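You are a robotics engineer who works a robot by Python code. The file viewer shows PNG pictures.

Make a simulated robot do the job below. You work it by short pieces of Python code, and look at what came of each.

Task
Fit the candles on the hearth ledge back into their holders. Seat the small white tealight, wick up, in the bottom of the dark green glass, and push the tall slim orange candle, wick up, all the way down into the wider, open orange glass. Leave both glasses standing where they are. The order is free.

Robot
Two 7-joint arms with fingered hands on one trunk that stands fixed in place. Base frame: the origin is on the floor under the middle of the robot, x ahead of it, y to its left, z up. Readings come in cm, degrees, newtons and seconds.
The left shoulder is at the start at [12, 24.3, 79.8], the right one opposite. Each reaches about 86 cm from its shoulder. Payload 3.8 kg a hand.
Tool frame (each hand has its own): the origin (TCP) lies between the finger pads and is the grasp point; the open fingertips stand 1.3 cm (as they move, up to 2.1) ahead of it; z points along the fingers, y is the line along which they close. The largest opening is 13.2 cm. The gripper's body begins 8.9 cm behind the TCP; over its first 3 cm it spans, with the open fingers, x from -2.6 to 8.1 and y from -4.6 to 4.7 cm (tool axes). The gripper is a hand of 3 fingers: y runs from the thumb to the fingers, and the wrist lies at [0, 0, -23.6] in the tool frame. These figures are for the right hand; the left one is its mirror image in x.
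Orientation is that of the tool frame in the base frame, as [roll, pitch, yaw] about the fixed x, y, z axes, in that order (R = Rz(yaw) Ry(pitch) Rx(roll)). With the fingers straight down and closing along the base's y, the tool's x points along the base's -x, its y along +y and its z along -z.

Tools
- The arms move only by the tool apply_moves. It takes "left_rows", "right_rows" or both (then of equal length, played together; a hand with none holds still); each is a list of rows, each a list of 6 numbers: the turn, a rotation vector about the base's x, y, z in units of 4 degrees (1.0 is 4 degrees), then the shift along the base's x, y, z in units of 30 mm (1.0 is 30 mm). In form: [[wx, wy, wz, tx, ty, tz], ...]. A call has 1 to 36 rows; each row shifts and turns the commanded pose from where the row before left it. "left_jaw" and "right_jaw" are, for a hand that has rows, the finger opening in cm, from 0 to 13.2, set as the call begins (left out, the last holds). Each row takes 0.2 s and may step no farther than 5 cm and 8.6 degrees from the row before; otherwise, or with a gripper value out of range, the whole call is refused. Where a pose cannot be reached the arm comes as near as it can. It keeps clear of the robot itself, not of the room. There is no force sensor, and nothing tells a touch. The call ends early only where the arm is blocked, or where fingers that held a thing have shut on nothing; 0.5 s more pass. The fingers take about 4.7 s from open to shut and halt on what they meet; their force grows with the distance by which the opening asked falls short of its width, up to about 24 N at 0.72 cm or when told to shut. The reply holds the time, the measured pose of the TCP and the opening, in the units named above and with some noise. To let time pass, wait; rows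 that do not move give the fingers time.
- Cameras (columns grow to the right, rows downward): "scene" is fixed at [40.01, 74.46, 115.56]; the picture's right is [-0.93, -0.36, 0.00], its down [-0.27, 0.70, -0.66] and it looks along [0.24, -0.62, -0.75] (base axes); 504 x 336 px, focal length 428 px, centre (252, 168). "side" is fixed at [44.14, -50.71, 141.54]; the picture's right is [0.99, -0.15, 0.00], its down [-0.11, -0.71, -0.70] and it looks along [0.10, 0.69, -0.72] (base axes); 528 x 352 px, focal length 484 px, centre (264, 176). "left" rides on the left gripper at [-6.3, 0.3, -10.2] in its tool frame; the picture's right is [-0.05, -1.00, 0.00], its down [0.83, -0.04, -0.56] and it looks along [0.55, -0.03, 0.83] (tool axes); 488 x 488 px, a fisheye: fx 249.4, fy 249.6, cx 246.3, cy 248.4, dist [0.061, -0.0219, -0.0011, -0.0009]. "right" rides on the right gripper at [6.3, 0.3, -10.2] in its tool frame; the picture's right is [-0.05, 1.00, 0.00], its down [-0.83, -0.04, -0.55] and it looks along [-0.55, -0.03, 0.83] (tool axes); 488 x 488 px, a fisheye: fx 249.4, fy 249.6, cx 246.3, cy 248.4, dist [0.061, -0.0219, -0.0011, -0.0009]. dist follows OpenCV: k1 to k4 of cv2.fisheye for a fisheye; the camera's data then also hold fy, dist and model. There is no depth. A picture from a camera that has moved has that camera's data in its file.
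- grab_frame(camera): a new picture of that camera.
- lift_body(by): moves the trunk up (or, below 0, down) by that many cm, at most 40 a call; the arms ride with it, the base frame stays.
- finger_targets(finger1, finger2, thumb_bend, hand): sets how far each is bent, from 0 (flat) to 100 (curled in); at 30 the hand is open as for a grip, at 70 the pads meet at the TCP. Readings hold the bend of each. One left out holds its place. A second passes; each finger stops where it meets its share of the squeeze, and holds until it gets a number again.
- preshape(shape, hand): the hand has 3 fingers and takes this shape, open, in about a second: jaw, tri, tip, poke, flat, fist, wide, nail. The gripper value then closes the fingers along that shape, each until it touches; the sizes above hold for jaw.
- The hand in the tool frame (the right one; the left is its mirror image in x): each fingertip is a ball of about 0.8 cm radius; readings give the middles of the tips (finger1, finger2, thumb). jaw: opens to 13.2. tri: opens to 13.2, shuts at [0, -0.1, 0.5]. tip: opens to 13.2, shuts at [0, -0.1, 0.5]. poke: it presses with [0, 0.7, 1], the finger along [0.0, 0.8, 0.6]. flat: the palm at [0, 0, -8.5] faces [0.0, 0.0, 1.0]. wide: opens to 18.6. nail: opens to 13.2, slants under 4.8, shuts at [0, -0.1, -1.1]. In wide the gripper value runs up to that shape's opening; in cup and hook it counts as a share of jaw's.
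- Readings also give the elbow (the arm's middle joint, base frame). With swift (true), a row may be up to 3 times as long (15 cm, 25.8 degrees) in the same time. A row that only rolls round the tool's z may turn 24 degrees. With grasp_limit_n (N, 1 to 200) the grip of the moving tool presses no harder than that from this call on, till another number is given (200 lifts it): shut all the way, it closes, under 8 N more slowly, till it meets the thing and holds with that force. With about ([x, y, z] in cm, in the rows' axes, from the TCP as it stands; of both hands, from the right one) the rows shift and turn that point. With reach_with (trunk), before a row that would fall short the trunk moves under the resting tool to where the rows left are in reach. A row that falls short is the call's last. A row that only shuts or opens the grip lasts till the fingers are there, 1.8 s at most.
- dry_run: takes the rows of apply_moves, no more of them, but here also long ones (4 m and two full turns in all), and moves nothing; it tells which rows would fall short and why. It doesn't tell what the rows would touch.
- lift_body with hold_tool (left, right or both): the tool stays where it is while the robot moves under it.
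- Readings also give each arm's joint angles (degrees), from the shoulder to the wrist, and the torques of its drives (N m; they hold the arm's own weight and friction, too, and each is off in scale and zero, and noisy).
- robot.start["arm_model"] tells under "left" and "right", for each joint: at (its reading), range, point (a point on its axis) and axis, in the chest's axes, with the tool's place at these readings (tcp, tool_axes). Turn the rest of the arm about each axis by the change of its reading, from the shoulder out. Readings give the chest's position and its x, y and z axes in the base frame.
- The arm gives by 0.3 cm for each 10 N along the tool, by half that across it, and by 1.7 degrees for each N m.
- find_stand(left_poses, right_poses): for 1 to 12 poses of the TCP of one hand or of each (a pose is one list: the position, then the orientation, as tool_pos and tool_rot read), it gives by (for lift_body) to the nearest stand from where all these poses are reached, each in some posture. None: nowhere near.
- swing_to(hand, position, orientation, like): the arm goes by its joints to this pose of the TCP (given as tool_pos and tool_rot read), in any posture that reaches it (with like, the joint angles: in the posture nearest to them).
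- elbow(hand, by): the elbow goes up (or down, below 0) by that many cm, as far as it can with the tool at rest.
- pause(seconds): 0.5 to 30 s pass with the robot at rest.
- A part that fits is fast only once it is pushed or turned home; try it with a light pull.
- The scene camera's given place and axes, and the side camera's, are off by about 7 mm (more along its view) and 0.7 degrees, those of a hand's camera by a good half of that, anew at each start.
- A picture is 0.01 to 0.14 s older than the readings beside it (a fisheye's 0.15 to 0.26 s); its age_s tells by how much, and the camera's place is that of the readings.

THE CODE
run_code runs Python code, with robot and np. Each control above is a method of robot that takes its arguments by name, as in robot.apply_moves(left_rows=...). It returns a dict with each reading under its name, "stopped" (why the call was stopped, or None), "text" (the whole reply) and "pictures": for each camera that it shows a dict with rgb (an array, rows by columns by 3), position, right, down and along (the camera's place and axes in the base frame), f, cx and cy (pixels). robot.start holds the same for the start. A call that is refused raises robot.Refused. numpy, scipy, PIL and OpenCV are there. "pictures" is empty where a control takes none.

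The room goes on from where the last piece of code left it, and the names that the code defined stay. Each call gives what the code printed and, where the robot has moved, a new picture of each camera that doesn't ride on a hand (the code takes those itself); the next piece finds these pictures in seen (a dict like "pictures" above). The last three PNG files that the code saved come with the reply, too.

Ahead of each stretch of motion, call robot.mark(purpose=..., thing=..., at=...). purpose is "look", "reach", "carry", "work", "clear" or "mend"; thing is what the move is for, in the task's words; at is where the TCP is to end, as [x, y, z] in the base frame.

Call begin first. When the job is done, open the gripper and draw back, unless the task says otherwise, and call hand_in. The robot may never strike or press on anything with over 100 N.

Request:
begin()

```text
The code runs in /workdir/runs/start0.
clock: 0.0
left_tool_pos: [36.06, 35.65, 74.71]
left_tool_rot: [180.0, 0.0, -180.0]
left_finger_gap: 13.2
left_shape: jaw
left_bend: [30.0, 30.0, 30.0]
left_fingertips: [[-1.16, 7.39, 0.45], [1.21, 7.44, 0.55], [-0.03, -7.5, 0.44]]
left_joint angles: [14.8, 98.6, 67.1, 128.2, -60.7, 115.2, -35.7]
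left_joint torques: [4.35, 10.56, 5.12, -2.11, 0.12, 0.01, -0.11]
left_elbow: [18.53, 55.86, 84.52]
right_tool_pos: [50.62, 0.54, 72.65]
right_tool_rot: [-180.0, 0.0, 179.9]
right_finger_gap: 13.19
right_shape: jaw
right_bend: [30.0, 30.0, 30.0]
right_fingertips: [[1.2, 7.42, 0.5], [-1.27, 7.3, 0.54], [-0.07, -7.46, 0.43]]
right_joint angles: [131.3, 38.9, -51.7, 97.2, 94.9, -115.2, -1.3]
right_joint torques: [14.29, 2.68, 5.94, -0.76, -0.08, 0.12, 0.0]
right_elbow: [47.27, -26.2, 83.39]
trunk travel left (down, up): [-11.5, 36.6]
chest position: [10.08, -0.06, 81.58]
chest axes: [[0.7245, -0.0001, -0.6893], [0.0002, 1.0, 0.0], [0.6893, -0.0001, 0.7245]]
at 0 s; pictures: scene, side
```

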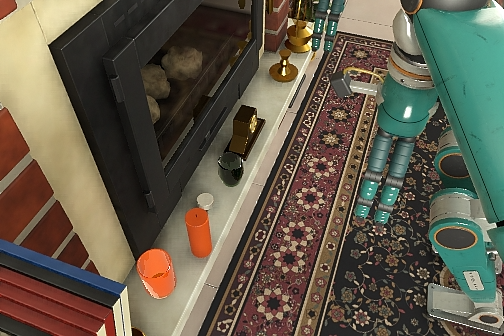

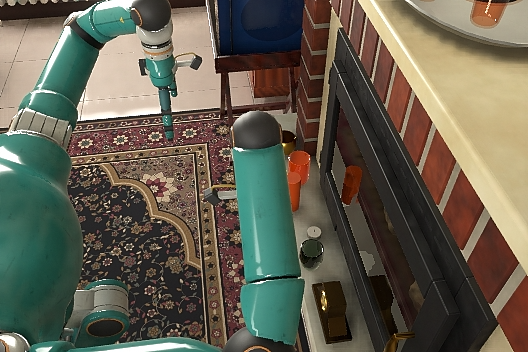

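```python
from PIL import Image
import cv2, json
print(robot.start.keys())
print(robot.start['arm_model'])
P=robot.start['pictures']
for k,v in P.items(): print(k,{a:b for a,b in v.items() if a!='rgb'})
def save(img,name,box=None,s=1):
    im=Image.fromarray(np.asarray(img).astype(np.uint8))
    if box: im=im.crop(box)
    im=im.resize((int(im.width*s),int(im.height*s)),Image.BICUBIC); im.save(name)
save(P['scene']['rgb'],'a.png',(110,110,290,320),5)
save(P['side']['rgb'],'b.png',(250,120,380,300),6)
L=robot.grab_frame(camera='left');R=robot.grab_frame(camera='right')
print(L.keys())
save(np.hstack([L['pictures']['left']['rgb'],R['pictures']['right']['rgb']]),'c.png',None,1.8)
```

```text
dict_keys(['stopped', 'text', 'clock', 'left_tool_pos', 'left_tool_rot', 'left_finger_gap', 'left_shape', 'left_bend', 'left_fingertips', 'left_joint angles', 'left_joint torques', 'left_elbow', 'right_tool_pos', 'right_tool_rot', 'right_finger_gap', 'right_shape', 'right_bend', 'right_fingertips', 'right_joint angles', 'right_joint torques', 'right_elbow', 'trunk travel left (down, up)', 'chest position', 'chest axes', 'pictures', 'arm_model'])
{'left': {'at': [14.82, 98.61, 67.05, 128.21, -60.65, 115.16, -35.7], 'range': [[-66.0, 170.0], [-23.0, 147.0], [-147.0, 147.0], [2.0, 144.0], [-164.0, 164.0], [-115.0, 115.0], [-172.0, 172.0]], 'point': [[2.0, 17.39, 0.0], [2.52, 24.27, 0.06], [2.89, 33.82, 1.56], [4.18, 55.63, 7.93], [5.38, 50.64, 16.48], [7.2, 35.76, 30.08], [10.99, 35.76, 26.1]], 'axis': [[0.0, -0.9553, -0.2955], [0.9667, -0.0756, 0.2444], [-0.0382, -0.9873, -0.1544], [0.9888, -0.015, -0.1482], [-0.0896, 0.7351, -0.6721], [0.5884, 0.5835, 0.5598], [-0.6893, 0.0, 0.7245]], 'slides': [False, False, False, False, False, False, False], 'tcp': [23.49, 35.76, 12.96], 'tool_axes':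 [[-0.7245, 0.0001, -0.6893], [0.0001, 1.0, 0.0001], [0.6893, 0.0, -0.7245]]}, 'right': {'at': [131.33, 38.92, -51.67, 97.19, 94.89, -115.17, -1.26], 'range': [[-66.0, 170.0], [-23.0, 147.0], [-147.0, 147.0], [2.0, 144.0], [-164.0, 164.0], [-115.0, 115.0], [-172.0, 172.0]], 'point': [[2.0, -17.39, 0.0], [3.53, -23.29, 3.24], [10.28, -24.96, 9.96], [25.46, -26.21, 26.88], [24.79, -17.77, 32.14], [19.18, 0.55, 38.67], [22.97, 0.54, 34.68]], 'axis': [[0.0, -0.9553, 0.2955], [0.6603, -0.2219, -0.7174], [0.6976, -0.1724, 0.6954], [-0.6904, -0.4211, 0.5882], [-0.2773, 0.9051, 0.3225], [0.7246, -0.0234, 0.6888], [0.689, -0.0005, -0.7248]], 'slides': [False, False, False, False, False, False, False], 'tcp': [35.47, 0.53, 21.54], 'tool_axes': [[-0.7248, 0.0015, -0.689], [0.0014, 1.0, 0.0006], [0.689, -0.0005, -0.7248]]}}
scene {'position': array([ 40.01,  74.46, 115.56]), 'right': array([-0.9324, -0.3615,  0.    ]), 'down': array([-0.2706,  0.698 , -0.663 ]), 'along': array([ 0.2397, -0.6182, -0.7486]), 'f': 428.2, 'cx': 252.0, 'cy': 168.0, 'age_s': 0.128}
right {'position': array([44.36,  0.89, 82.74]), 'right': array([5.330e-02, 9.986e-01, 3.000e-04]), 'down': array([ 0.8313, -0.0446,  0.5541]), 'along': array([ 0.5533, -0.0292, -0.8325]), 'f': 249.4, 'cx': 246.3, 'cy': 248.4, 'fy': 249.6, 'dist': array([ 0.061 , -0.0219, -0.0011, -0.0009]), 'model': 'fisheye', 'age_s': 0.206}
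left {'position': array([42.49, 36.12, 85.07]), 'right': array([ 0.0511, -0.9987,  0.001 ]), 'down': array([-0.8297, -0.0419,  0.5567]), 'along': array([-0.5558, -0.0294, -0.8307]), 'f': 249.4, 'cx': 246.3, 'cy': 248.4, 'fy': 249.6, 'dist': array([ 0.061 , -0.0219, -0.0011, -0.0009]), 'model': 'fisheye', 'age_s': 0.165}
side {'position': array([ 44.14, -50.71, 141.54]), 'right': array([ 0.9886, -0.1504,  0.    ]), 'down': array([-0.1079, -0.7096, -0.6963]), 'along': array([ 0.1047,  0.6883, -0.7178]), 'f': 483.6, 'cx': 264.0, 'cy': 176.0, 'age_s': 0.078}
dict_keys(['stopped', 'text', 'taken', 'pictures'])
at 0 s; pictures: a.png, b.png, c.png
```

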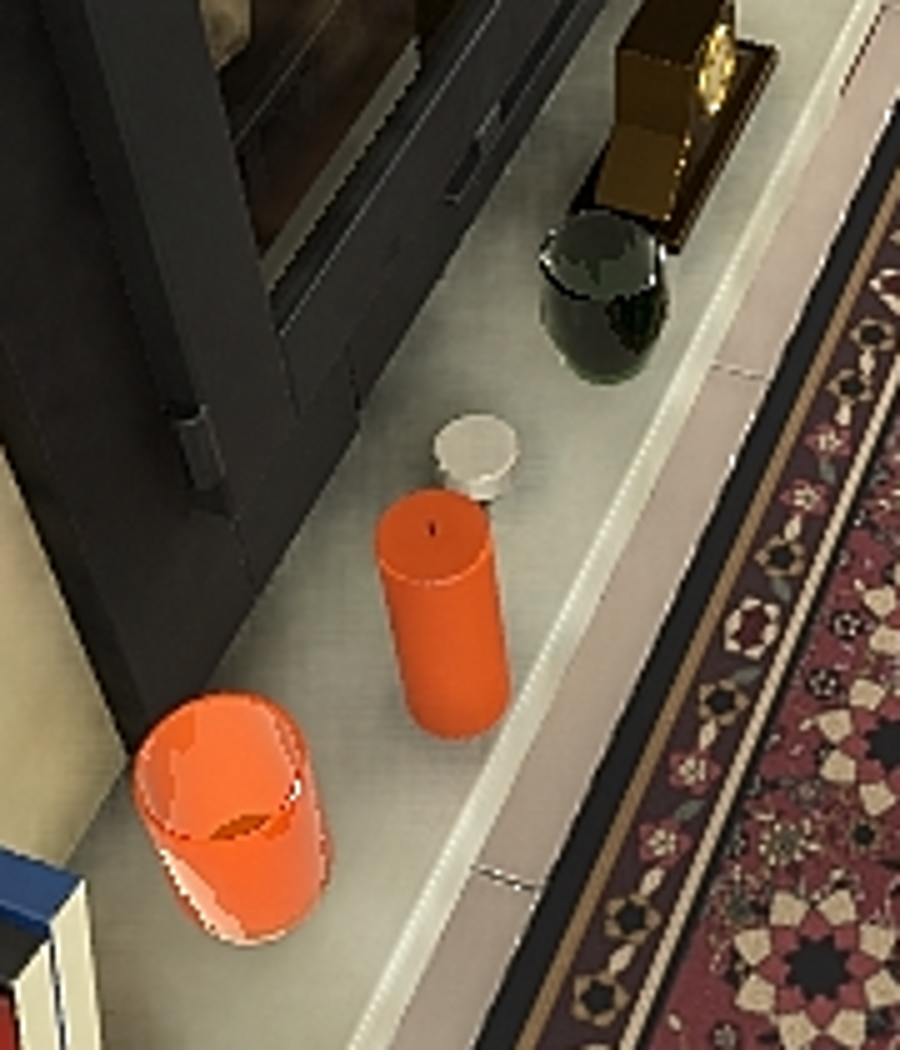

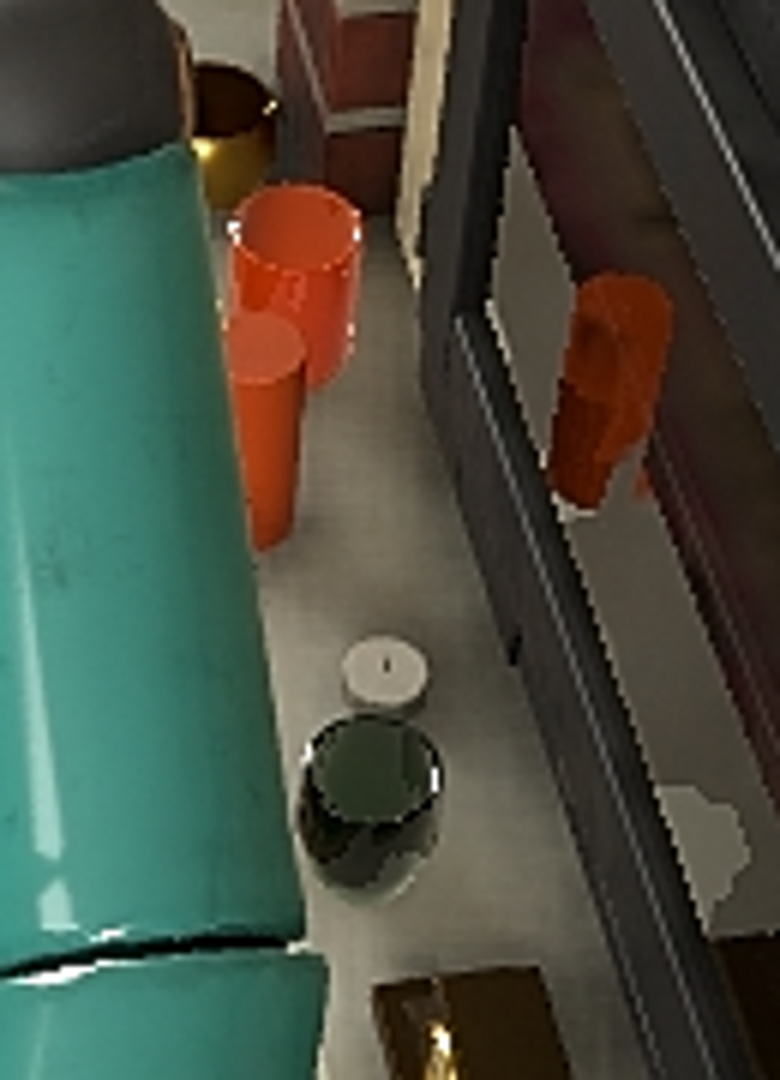

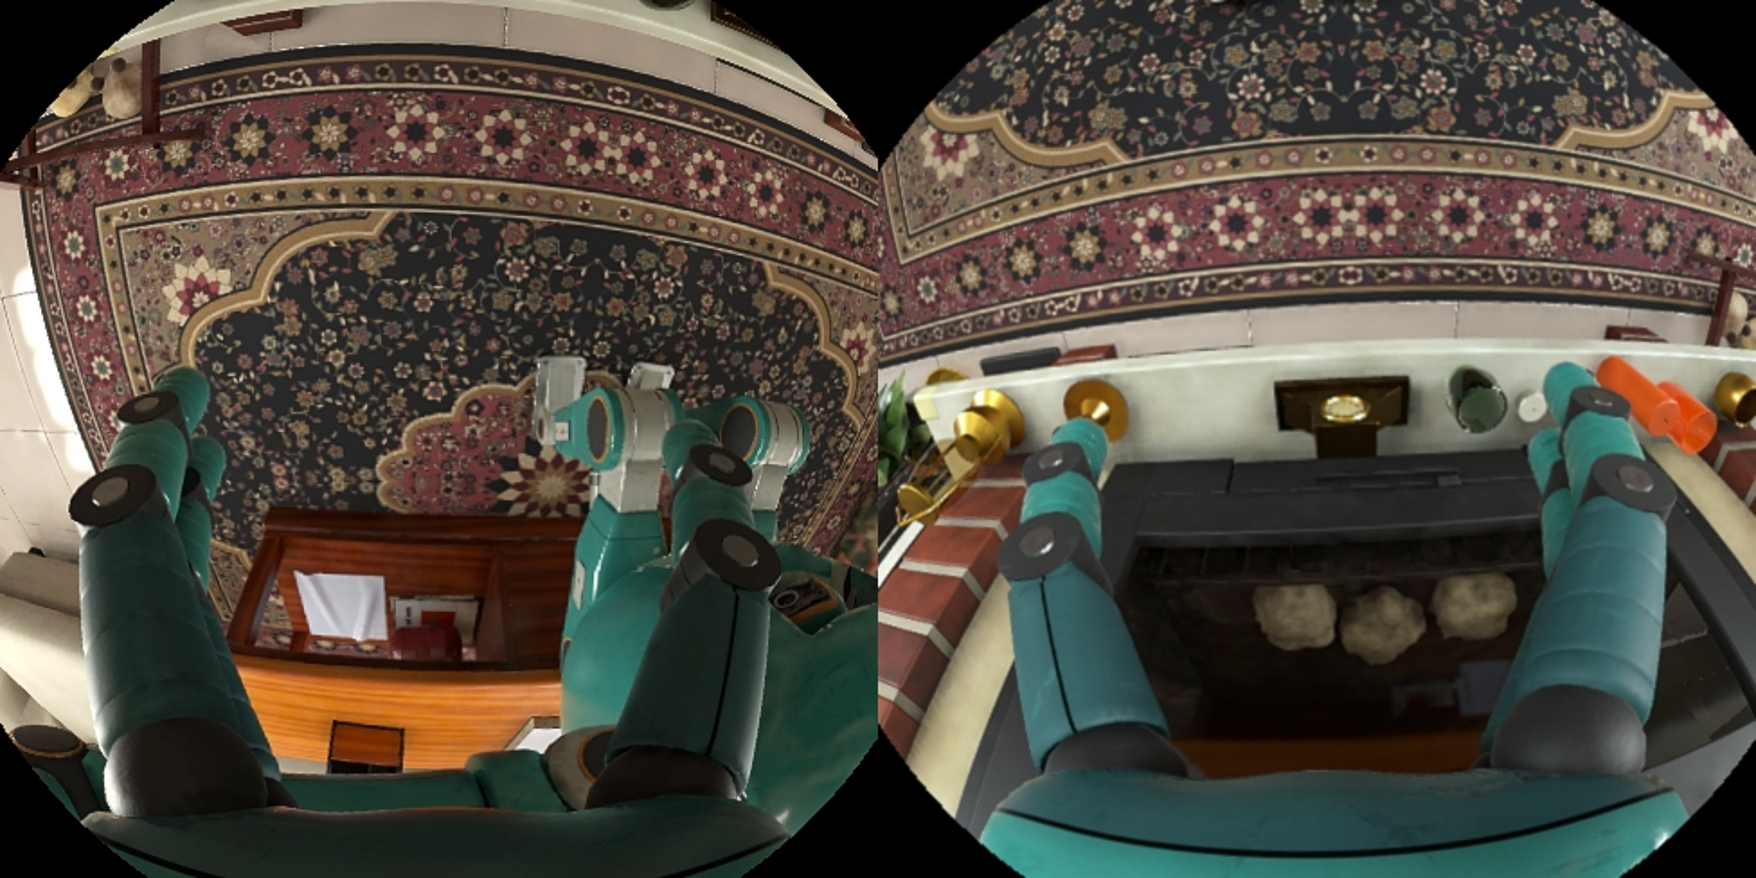

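```python
from scipy.spatial.transform import Rotation as Ro
from scipy.optimize import least_squares
def grab(cam,n=4):
    ps=[robot.grab_frame(camera=cam)['pictures'][cam] for i in range(n)]
    p=dict(ps[-1]); p['rgb']=np.mean([q['rgb'].astype(float) for q in ps],0)
    for k in ['position','right','down','along']: p[k]=np.mean([q[k] for q in ps],0)
    return p
def Rc(c): return np.array([c['right'],c['down'],c['along']],float)
def proj(c,X):
    X=np.atleast_2d(np.array(X,float)); v=(X-c['position'])@Rc(c).T
    if c.get('model')=='fisheye':
        r=np.hypot(v[:,0],v[:,1]); th=np.arctan2(r,v[:,2]); k=c['dist']
        td=th*(1+k[0]*th**2+k[1]*th**4+k[2]*th**6+k[3]*th**8)
        return np.stack([c['cx']+c['f']*td*v[:,0]/r,c['cy']+c['fy']*td*v[:,1]/r],1)
    return np.stack([c['cx']+c['f']*v[:,0]/v[:,2],c['cy']+c['f']*v[:,1]/v[:,2]],1)
def ray(c,uv):
    x=(uv[0]-c['cx'])/c['f']; y=(uv[1]-c['cy'])/c.get('fy',c['f'])
    if c.get('model')=='fisheye':
        td=np.hypot(x,y); th=td; k=c['dist']
        for i in range(30): th=td/(1+k[0]*th**2+k[1]*th**4+k[2]*th**6+k[3]*th**8)
        v=np.array([x/td*np.sin(th),y/td*np.sin(th),np.cos(th)])
    else: v=np.array([x,y,1.])
    v=v@Rc(c); return v/np.linalg.norm(v)
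def tri(obs):
    A=np.zeros((3,3));b=np.zeros(3)
    for c,uv in obs:
        d=ray(c,uv);M=np.eye(3)-np.outer(d,d);A+=M;b+=M@c['position']
    X=np.linalg.solve(A,b)
    return X.round(2),[ (proj(c,X)[0]-uv).round(1) for c,uv in obs]
def onz(c,uv,z):
    d=ray(c,uv); return c['position']+d*(z-c['position'][2])/d[2]
S0=grab('scene',8);D0=grab('side',8);R0=grab('right',8);L0=grab('left',4)
save(S0['rgb'],'a.png',(125,140,255,310),6)
save(D0['rgb'],'b.png',(270,135,350,285),7)
save(R0['rgb'],'c.png',(300,180,488,270),8)
```

```text
at 0 s; pictures: a.png, b.png, c.png
```

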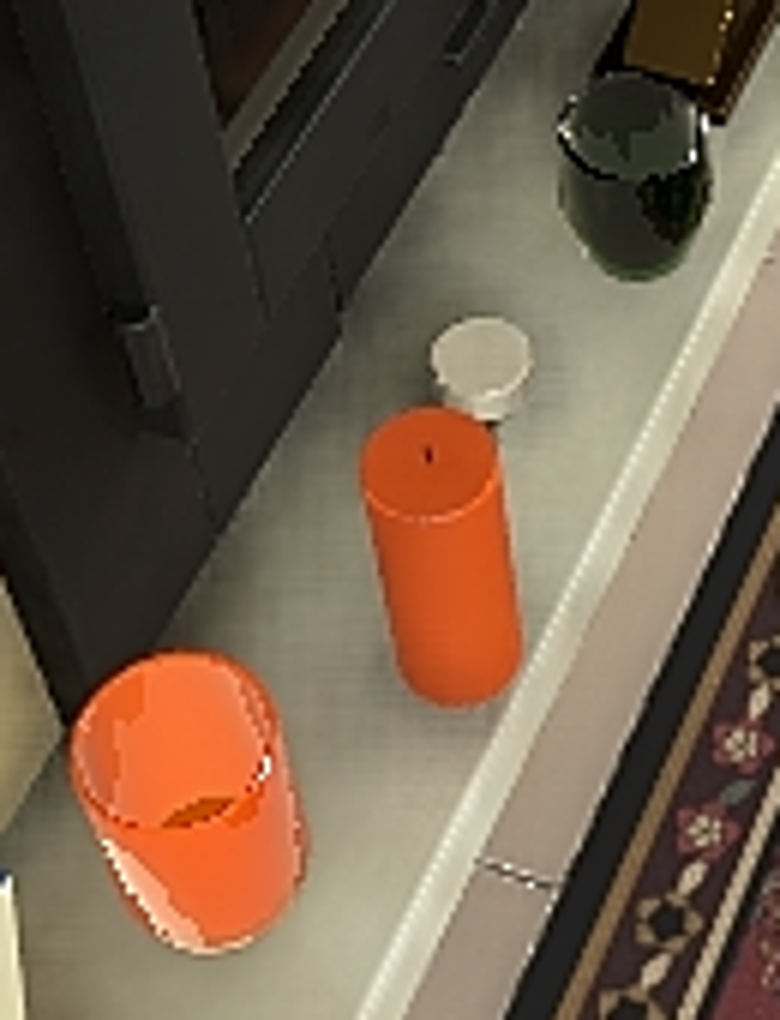

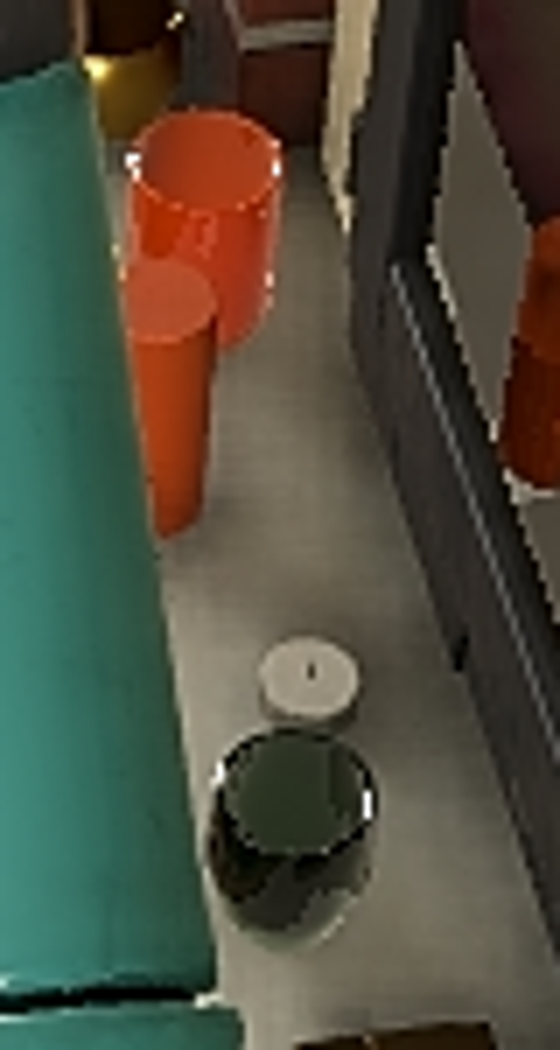

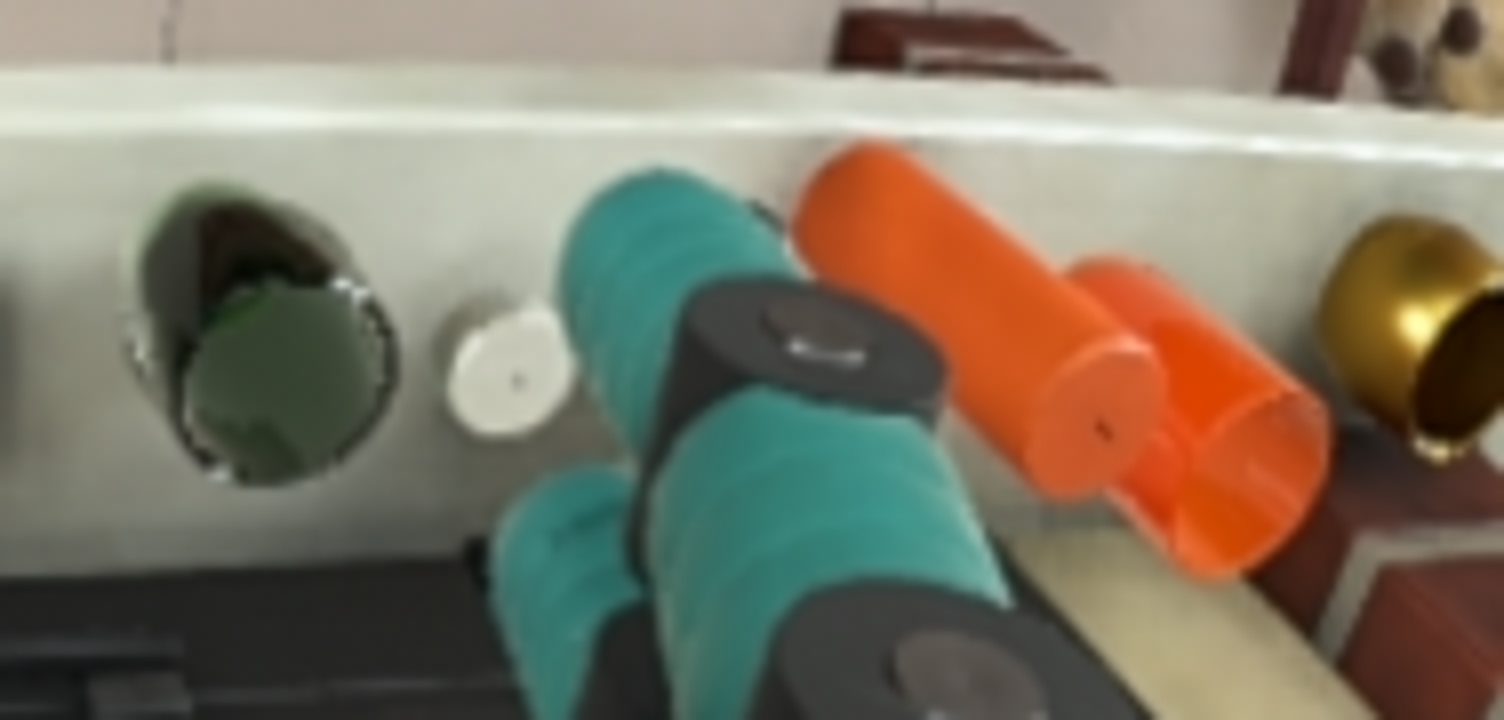

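```python
s=lambda x,y:np.array([125+x/6,140+y/6]); d=lambda x,y:np.array([270+x/7,135+y/7]); r=lambda x,y:np.array([300+x/8,180+y/8])
obs={'green':[s(632,127),d(296,795),r(288,380)],'tea':[s(482,357),d(309,678),r(512,372)],'candle':[s(430,464),d(165,299),r(1096,420)],'oglass':[s(175,739),d(207,159),r(1248,484)]}
for k,o in obs.items():
    print(k,tri(list(zip([S0,D0,R0],o))), tri(list(zip([S0,D0],o))))
W={'green':(146/6,164/7),'tea':(104/6,102/7),'candle':(139/6,102/7),'oglass':(209/6,152/7)}
for k,o in obs.items():
    X=tri(list(zip([S0,D0,R0],o)))[0]
    print(k,[w*((X-c['position'])@c['along'])/c['f'] for w,c in zip(W[k],[S0,D0])])
save(S0['rgb'],'a.png',None,3);save(D0['rgb'],'b.png',None,3);save(R0['rgb'],'c.png',None,3)
```

```text
green (array([66.75, 16.1 , 44.66]), [array([4.5, 2.5]), array([ 2.2, -0.3]), array([0.4, 3.5])]) (array([66.98, 16.12, 44.96]), [array([3.5, 1.4]), array([ 3.2, -1.2])])
tea (array([69.47, 24.52, 39.72]), [array([4.1, 2.2]), array([1.9, 0.2]), array([0.9, 2.8])]) (array([69.64, 24.61, 40.1 ]), [array([3.1, 1.3]), array([ 2.6, -1. ])])
candle (array([65.46, 35.41, 49.58]), [array([3.6, 2.3]), array([1.2, 0.6]), array([1. , 3.1])]) (array([65.6 , 35.48, 50.  ]), [array([2.6, 1. ]), array([ 1.8, -0.7])])
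oglass (array([69.35, 45.39, 46.7 ]), [array([3.6, 2.3]), array([1.4, 1.1]), array([1.6, 2.5])]) (array([69.38, 45.49, 47.29]), [array([2.6, 1.1]), array([ 1.6, -0.7])])
green [np.float64(5.430587972909853), np.float64(5.711467817558785)]
tea [np.float64(3.8337469157714446), np.float64(3.842302998936547)]
candle [np.float64(4.308377984197414), np.float64(3.8422497270471454)]
oglass [np.float64(6.227411572473919), np.float64(6.145253718539525)]
at 0 s; pictures: a.png, b.png, c.png
```

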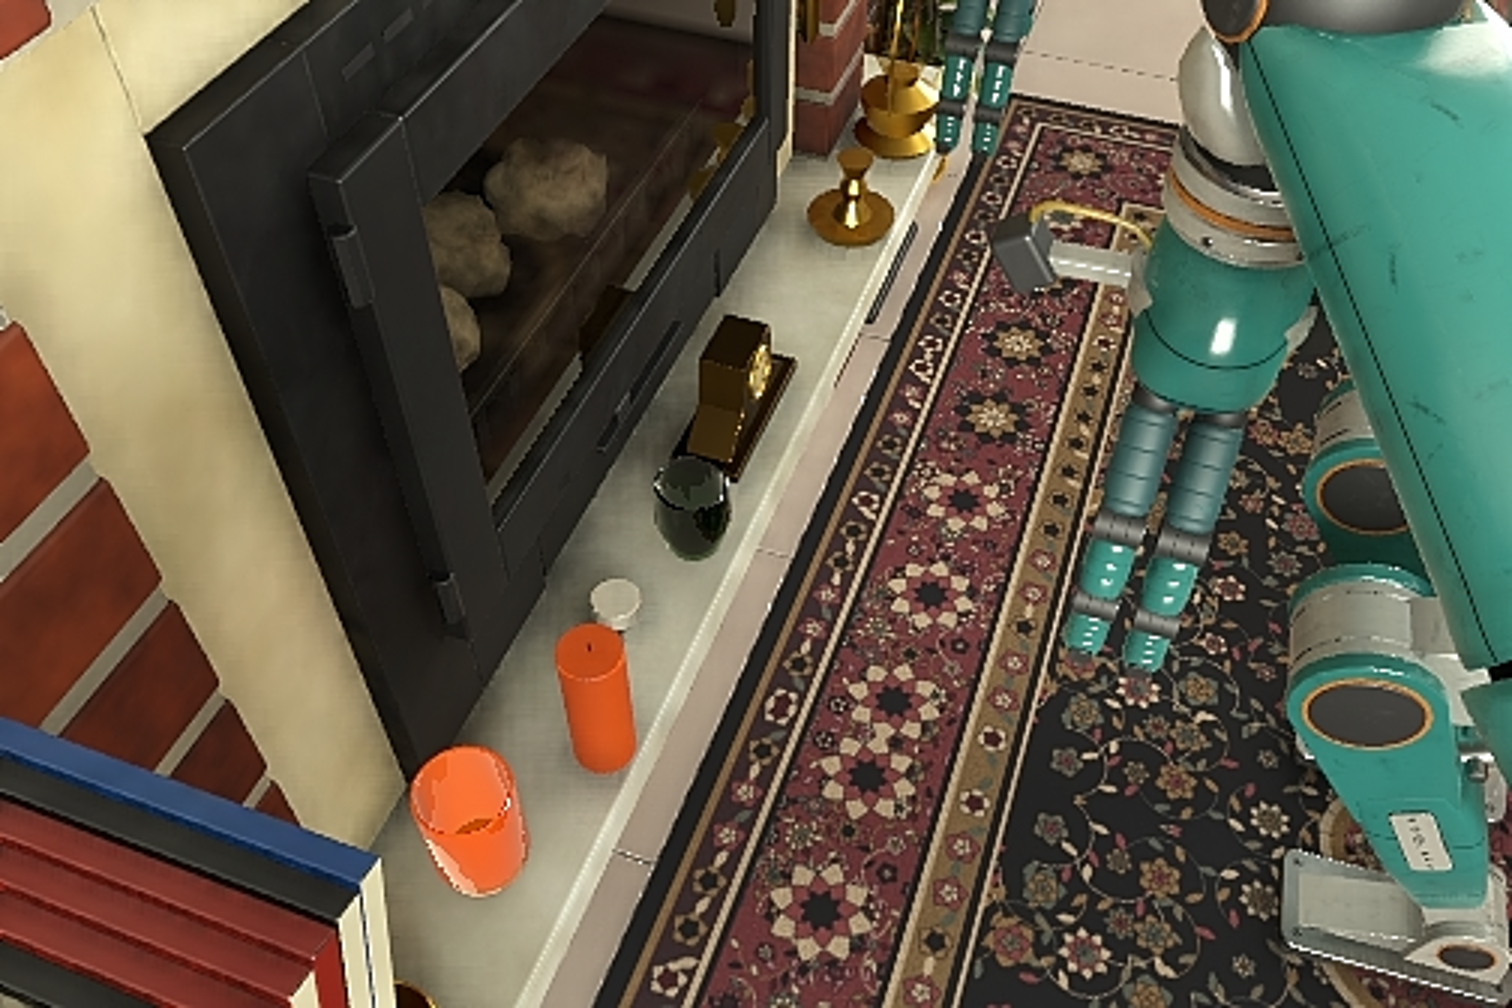

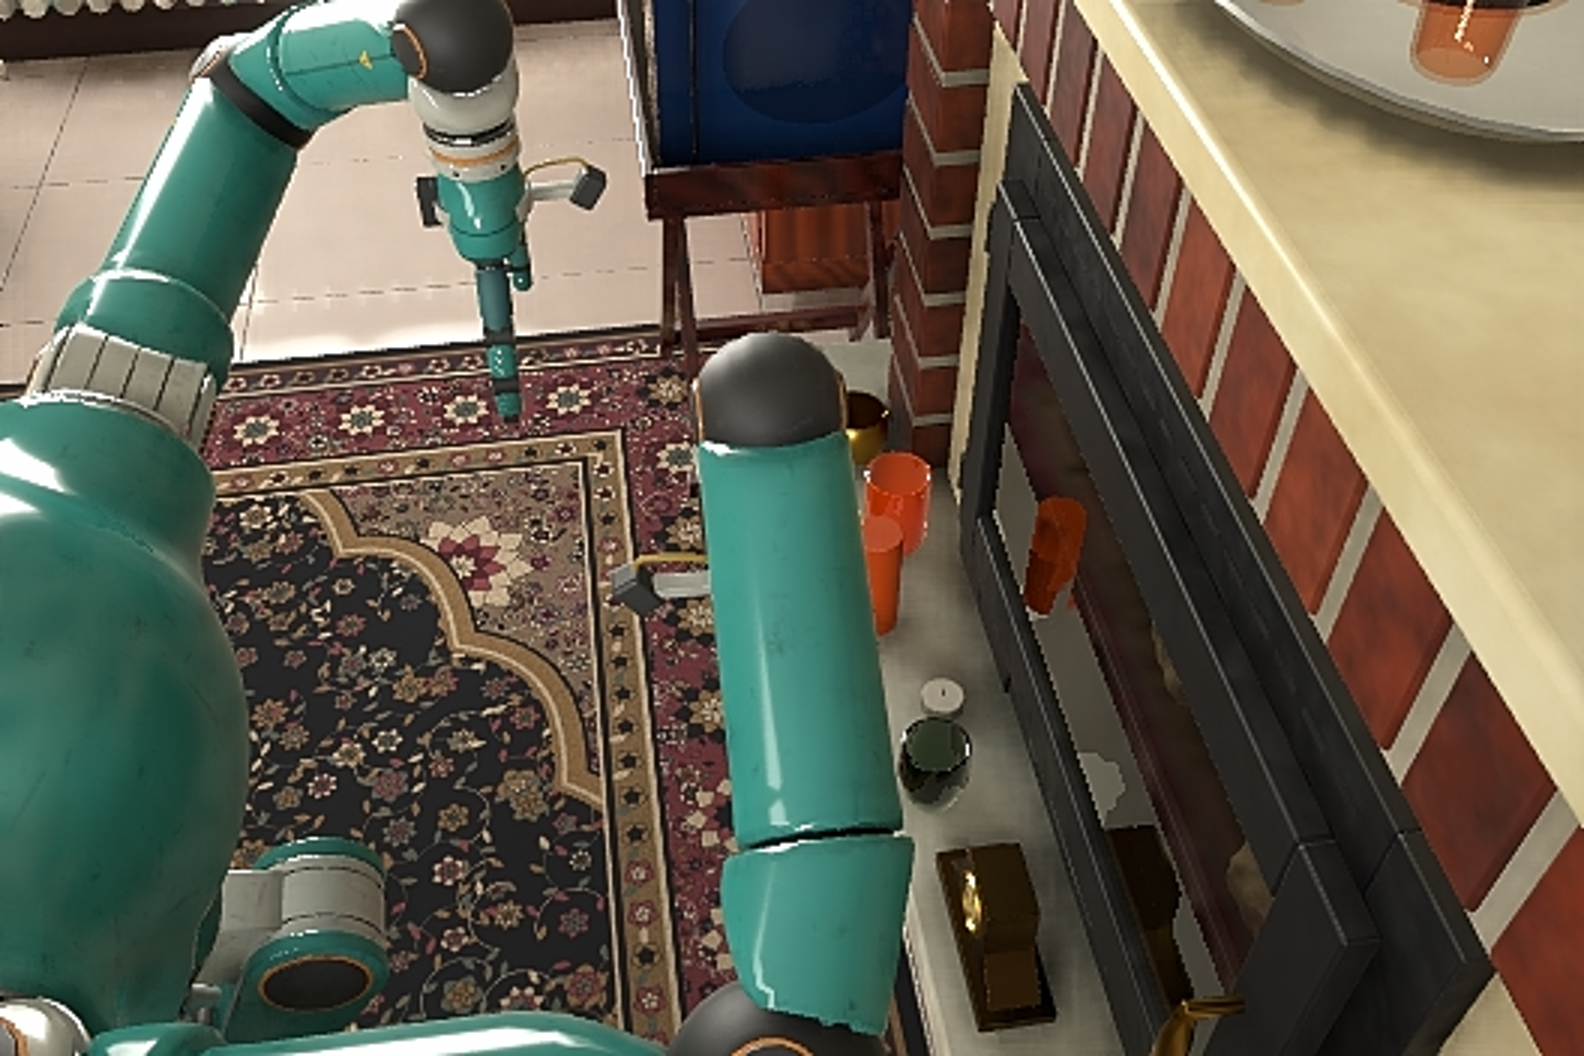

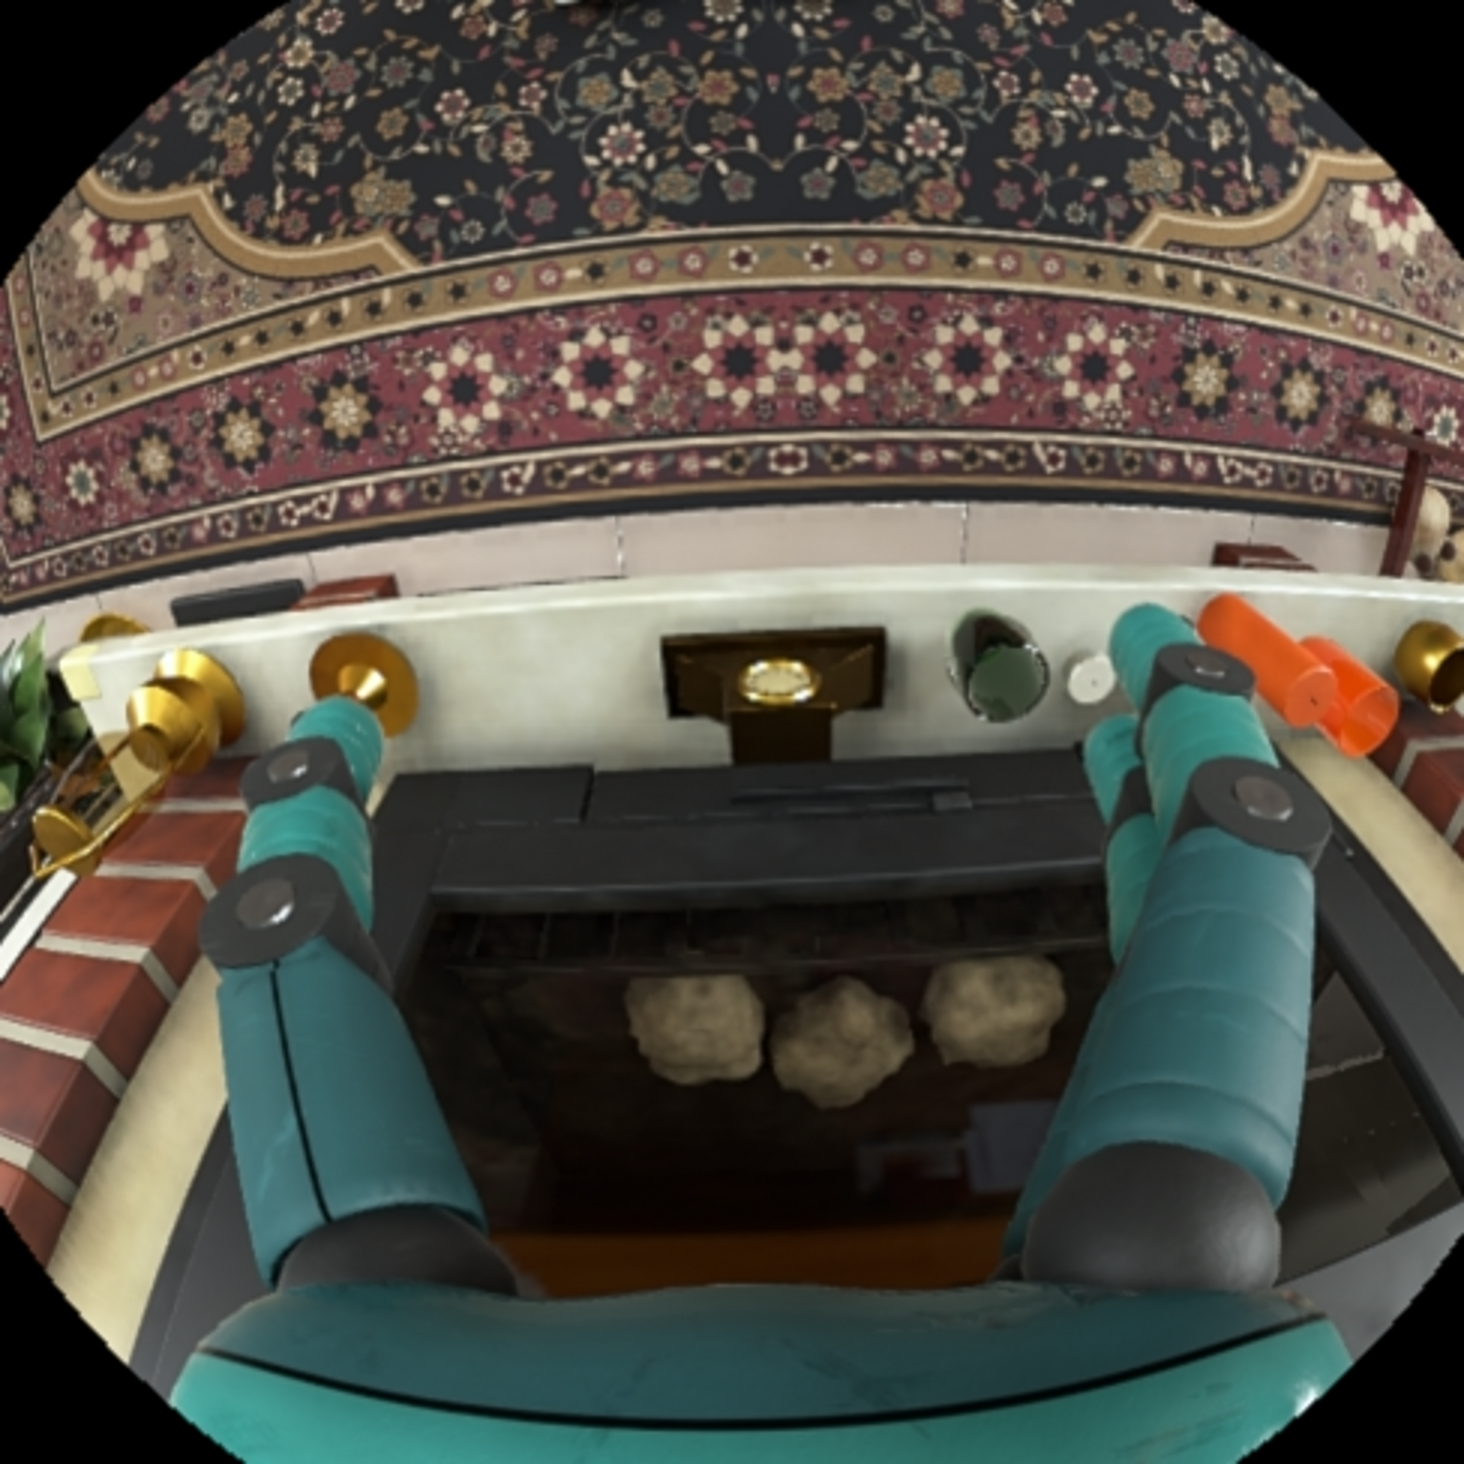

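```python
def rect(c,z,xr,yr,res):
    xs=np.arange(xr[0],xr[1],res);ys=np.arange(yr[0],yr[1],res)
    X,Y=np.meshgrid(xs,ys,indexing='ij');Pn=np.stack([X.ravel(),Y.ravel(),np.full(X.size,z)],1)
    uv=proj(c,Pn)-0.5
    return cv2.remap(c['rgb'].astype(np.float32),uv[:,0].reshape(X.shape).astype(np.float32),uv[:,1].reshape(X.shape).astype(np.float32),cv2.INTER_CUBIC).clip(0,255)
XR=(-10,75);YR=(-80,110);res=0.25
RI=[rect(c,0.5,XR,YR,res) for c in [S0,D0,R0,L0]]
save(np.vstack([np.hstack(RI[:2]),np.hstack(RI[2:])]),'a.png')
st=robot.start
def toolR(rot): return Ro.from_euler('xyz',rot,degrees=True).as_matrix()
def tips(st,h): return np.array(st[h+'_tool_pos'])+np.array(st[h+'_fingertips'])@toolR(st[h+'_tool_rot']).T
def ov(c,name,box,sc,pts=(),curves=(),gamma=1.0):
    img=255*(np.clip(c['rgb'],0,255)/255.)**gamma
    im=Image.fromarray(img.astype(np.uint8)).crop(box); im=np.array(im.resize((int(im.width*sc),int(im.height*sc)),Image.BICUBIC))
    for p in pts:
        u=(proj(c,p)[0]-box[:2])*sc; cv2.drawMarker(im,tuple(int(round(x)) for x in u),(255,0,255),cv2.MARKER_CROSS,10,1)
    for cu in curves:
        u=(proj(c,cu)-box[:2])*sc
        for q in u: cv2.circle(im,tuple(int(round(x)) for x in q),1,(0,255,255),-1)
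    if name: Image.fromarray(im).save(name)
    return im
T=list(tips(st,'left'))+list(tips(st,'right'))
ov(S0,'b.png',(295,0,435,240),5,T);ov(D0,'c.png',(130,40,230,160),7,T);
```

```text
at 0 s; pictures: a.png, b.png, c.png
```

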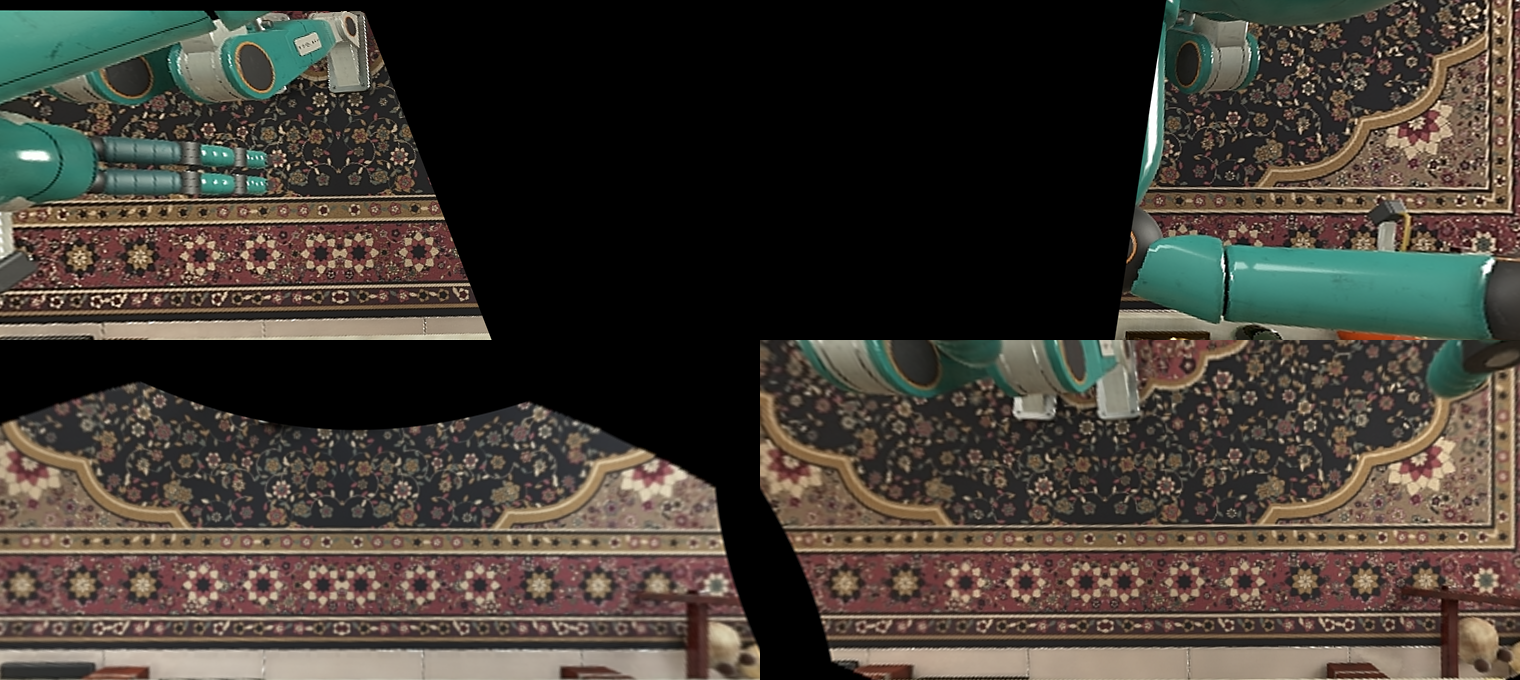

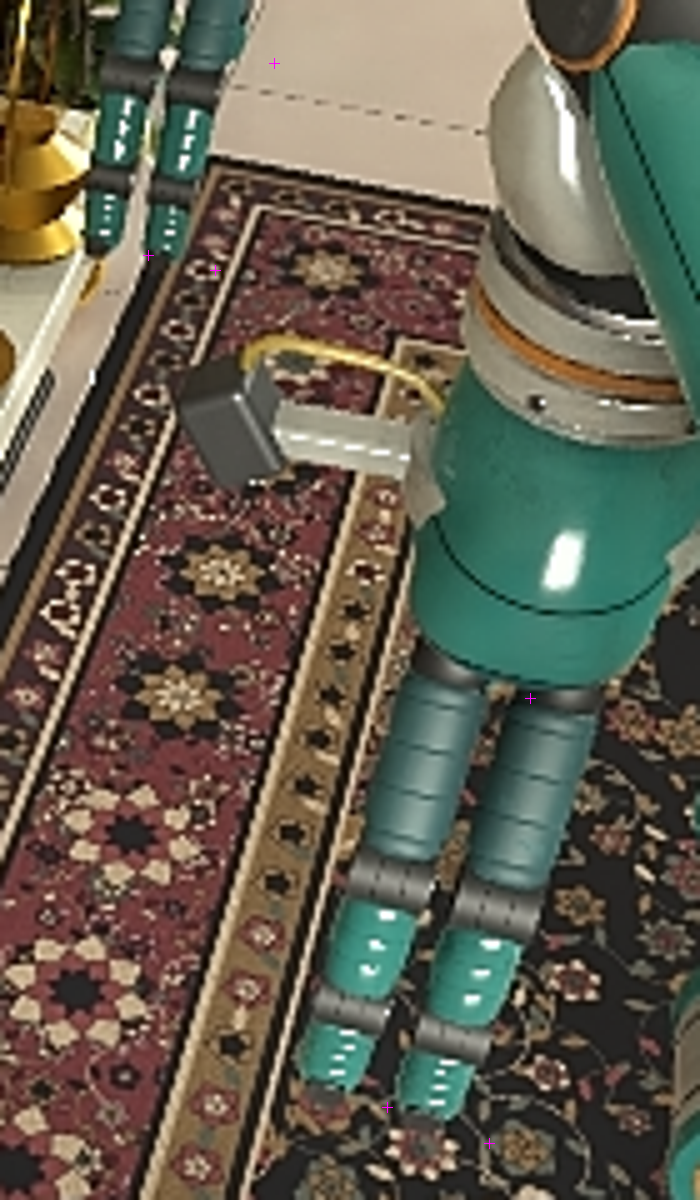

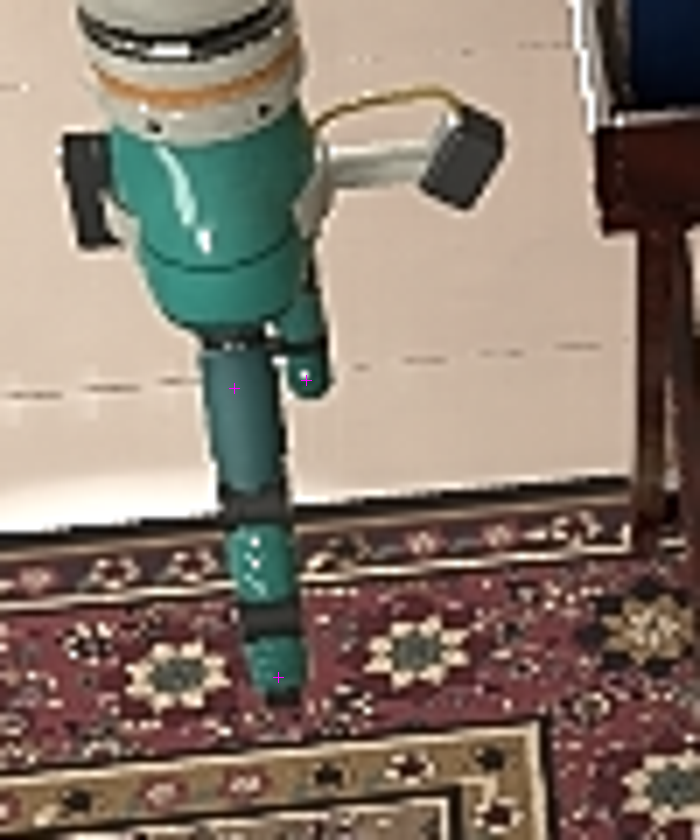

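```python
def gray(a,sg=1.0): return cv2.GaussianBlur(a.mean(2).astype(np.float32),(0,0),sg)
def rugmatch(cams,ref,z=0.5,h=14,sr=16,thr=0.8):
    G=[gray(rect(c,z,XR,YR,res)) for c in cams]; out=[]
    for i in range(h+sr,300-h,22):
        for j in range(h+sr,G[0].shape[1]-h-sr,22):
            t=G[ref][i-h:i+h+1,j-h:j+h+1]
            if t.min()<3 or t.std()<8: continue
            X=np.array([XR[0]+i*res,YR[0]+j*res,z]); o={ref:proj(cams[ref],X)[0]}
            for k in range(len(cams)):
                if k==ref: continue
                w=G[k][i-h-sr:i+h+sr+1,j-h-sr:j+h+sr+1]
                m=cv2.matchTemplate(w,t,cv2.TM_CCOEFF_NORMED); a,b=np.unravel_index(m.argmax(),m.shape)
                if m[a,b]<thr or a in(0,2*sr) or b in (0,2*sr) or w[a:a+2*h+1,b:b+2*h+1].min()<3: continue
                da=0.5*(m[a-1,b]-m[a+1,b])/(m[a-1,b]-2*m[a,b]+m[a+1,b]); db=0.5*(m[a,b-1]-m[a,b+1])/(m[a,b-1]-2*m[a,b]+m[a,b+1])
                o[k]=proj(cams[k],X+[(a+da-sr)*res,(b+db-sr)*res,0])[0]
            if len(o)>1: out.append((X,o))
    return out
def adj(c,p):
    # p: rotvec(deg, cam axes), shift (cm, cam axes)
    R=Rc(c); u,_,vt=np.linalg.svd(R); R=u@vt; n=dict(c); n['position']=c['position']+p[3:6]@R
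    R2=Ro.from_rotvec(np.radians(p[:3])).as_matrix().T@R; n['right'],n['down'],n['along']=R2; return n
cams=[S0,D0,R0,L0]
M=rugmatch(cams,3); print(len(M),[sum(k in o for X,o in M) for k in range(4)])
tl=np.array(st['left_tool_pos'])+np.array([[-1.2,7.4,.5],[1.2,7.4,.5],[0,-7.5,.43]])@toolR(st['left_tool_rot']).T
tr=np.array(st['right_tool_pos'])+np.array([[1.2,7.4,.5],[-1.2,7.4,.5],[0,-7.5,.43]])@toolR(st['right_tool_rot']).T
known=[(0,tl[0],(295+329/5,1080/5)),(0,tl[1],(295+429/5,1108/5)),(0,tr[1],(295+102/5,238/5)),(0,tr[0],(295+166/5,250/5)),(1,tl[0],(130+309/7,40+378/7)),(1,tl[2],(130+279/7,40+680/7))]
def trifast(obs):
    A=np.zeros((3,3));b=np.zeros(3)
    for c,uv in obs:
        dd=ray(c,uv);Mm=np.eye(3)-np.outer(dd,dd);A+=Mm;b+=Mm@c['position']
    return np.linalg.solve(A,b)
def resid(p):
    cs=[adj(c,p[6*i:6*i+6]) for i,c in enumerate(cams)]; z=p[24]; out=[]
    for X,o in M:
        Xm=np.mean([onz(cs[k],uv,z) for k,uv in o.items()],0)
        for k,uv in o.items(): out+=list((proj(cs[k],Xm)[0]-uv)/0.5)
    for k,o in obs.items():
        X=trifast(list(zip(cs[:3],o)))
        for c,uv in zip(cs,o): out+=list((proj(c,X)[0]-uv)/0.5)
    for k,X,uv in known: out+=list((proj(cs[k],X)[0]-uv)/1.0)
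    for i in range(4):
        f=1 if i<2 else 0.55
        out+=list(p[6*i:6*i+3]/(0.5*f))+list(p[6*i+3:6*i+6]/(np.array([.5,.5,.8])*f))
    out.append((z-0.6)/0.5)
    return np.array(out)
sol=least_squares(resid,np.r_[np.zeros(24),0.5],loss='soft_l1',f_scale=2,max_nfev=15)
print(sol.x[:24].reshape(4,6).round(2),sol.x[24],np.std(sol.fun))
CAL=dict(zip(['scene','side','right','left'],sol.x[:24].reshape(4,6)))
cs=[adj(c,sol.x[6*i:6*i+6]) for i,c in enumerate(cams)]
for k,o in obs.items(): print(k,tri(list(zip(cs[:3],o))))
for k,X,uv in known: print((proj(cs[k],X)[0]-uv).round(1))
```

```text
313 [114, 115, 269, 313]
[[-0.26  0.75  0.49  0.44  0.32 -0.74]
 [-0.04 -0.12 -0.08  0.02 -0.12  0.74]
 [ 0.18  0.37 -0.04 -0.02  0.21 -0.55]
 [ 0.17  0.05  0.15  0.49 -0.28  0.09]] 1.1251470553185179 0.41235509274165477
green (array([65.93, 16.26, 44.88]), [array([0.1, 0.2]), array([-0. , -0.4]), array([-0.5,  0. ])])
tea (array([68.66, 24.7 , 39.95]), [array([-0., -0.]), array([ 0., -0.]), array([-0., -0.])])
candle (array([64.74, 35.57, 49.79]), [array([-0.4, -0.1]), array([-0.4,  0.1]), array([-0.1,  0.1])])
oglass (array([68.64, 45.55, 46.94]), [array([-0.1,  0. ]), array([0.1, 0.3]), array([0.4, 0.1])])
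[-0.  -0.9]
[ 0.4 -0.5]
[-0.2  0.6]
[-0.   0.9]
[ 0.2 -0. ]
[ 0.1 -0.6]
at 0 s; pictures: none, as the robot has not moved
```

```python
S,D,R,L=cs
def circ(c,r,n=48):
    a=np.linspace(0,2*np.pi,n,endpoint=False); return np.array(c)+r*np.stack([np.cos(a),np.sin(a),0*a],1)
f3=lambda x,y:np.array([x/3,y/3])
print('frame top-left front',tri([(S,f3(186,148)),(D,f3(1016,88))]))
print('door top-left front',tri([(S,f3(340,181)),(D,f3(1000,182))]))
print('door seam',tri([(S,f3(401,117)),(D,f3(1013,220))]))
print('door inner low',tri([(S,f3(497,527)),(D,f3(979,518))]))
print('seam low',tri([(S,f3(546,578)),(D,f3(1008,690)),(R,f3(1076,750))]))
for z in [37.5,38,38.5]:
    print(z,'edge',onz(S,f3(700,630),z),onz(R,f3(900,580),z),'back',onz(S,f3(620,455),z),onz(R,f3(950,755),z),onz(D,f3(1060,830),z))
zl=38
cur=[circ([65.93,16.26,44.88],2.78),circ([65.93,16.26,zl],2.1),circ([65.93,16.26,42],3.05),circ([68.66,24.7,39.95],1.92),circ([68.66,24.7,zl],1.92),circ([64.74,35.57,49.79],2.15),circ([64.74,35.57,zl],2.15),circ([68.64,45.55,46.94],3.1),circ([68.64,45.55,zl],2.7)]
ov(S,'a.png',(125,140,255,310),6,curves=cur);ov(D,'b.png',(270,135,350,285),7,curves=cur);ov(R,'c.png',(300,180,488,270),8,curves=cur);
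def onx(c,uv,x):
    dd=ray(c,uv); return c['position']+dd*(x-c['position'][0])/dd[0]
for x in [62,66,70,74]: print('mantel edge',onx(D,f3(1075,0),x).round(1),onx(D,f3(1584,740),x).round(1))
for z in [50,60,70,80]: print('table corner',onz(D,f3(648,175),z).round(1),'records',onz(S,f3(378,857),z+15).round(1))
print('leg',onz(D,f3(690,380),0))
```

```text
frame top-left front (array([74.51, 42.47, 87.79]), [array([0.4, 0.3]), array([ 0.1, -0.2])])
door top-left front (array([72.37, 37.13, 83.43]), [array([-0.3, -0.2]), array([-0.1,  0.1])])
door seam (array([72.12, 32.18, 83.62]), [array([0.6, 0.4]), array([ 0.3, -0.3])])
door inner low (array([72.33, 31.78, 54.4 ]), [array([0.2, 0.1]), array([ 0.2, -0.1])])
seam low (array([74.54, 24.64, 39.8 ]), [array([-0.4, -0.3]), array([ 0. , -0.3]), array([-0.3, -0.7])])
37.5 edge [62.50628264 23.56443538 37.5       ] [62.07882245 10.82842829 37.5       ] back [75.53708417  9.21820355 37.5       ] [76.22940624 15.57881199 37.5       ] [75.81417867 11.43504291 37.5       ]
38 edge [62.35849323 23.89234375 38.        ] [61.88400336 10.71980756 38.        ] back [75.3061911   9.63760471 38.        ] [75.88016176 15.4183503  38.        ] [75.66184843 11.13793692 38.        ]
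38.5 edge [62.21070382 24.22025212 38.5       ] [61.68918428 10.61118683 38.5       ] back [75.07529802 10.05700588 38.5       ] [75.53091727 15.25788861 38.5       ] [75.50951818 10.84083092 38.5       ]
mantel edge [ 62.   -1.4 116.4] [ 62.  -35.9 117.9]
mantel edge [ 66.    9.6 110.8] [ 66.  -32.7 112.6]
mantel edge [ 70.   20.6 105.3] [ 70.  -29.4 107.4]
mantel edge [74.  31.6 99.7] [ 74.  -26.2 102.2]
table corner [49.3 95.2 50. ] records [62.8 57.3 65. ]
table corner [48.7 79.2 60. ] records [58.2 60.8 75. ]
table corner [48.2 63.3 70. ] records [53.6 64.3 85. ]
table corner [47.6 47.3 80. ] records [48.9 67.7 95. ]
leg [ 53.81371314 117.93936443   0.        ]
at 0 s; pictures: a.png, b.png, c.png
```

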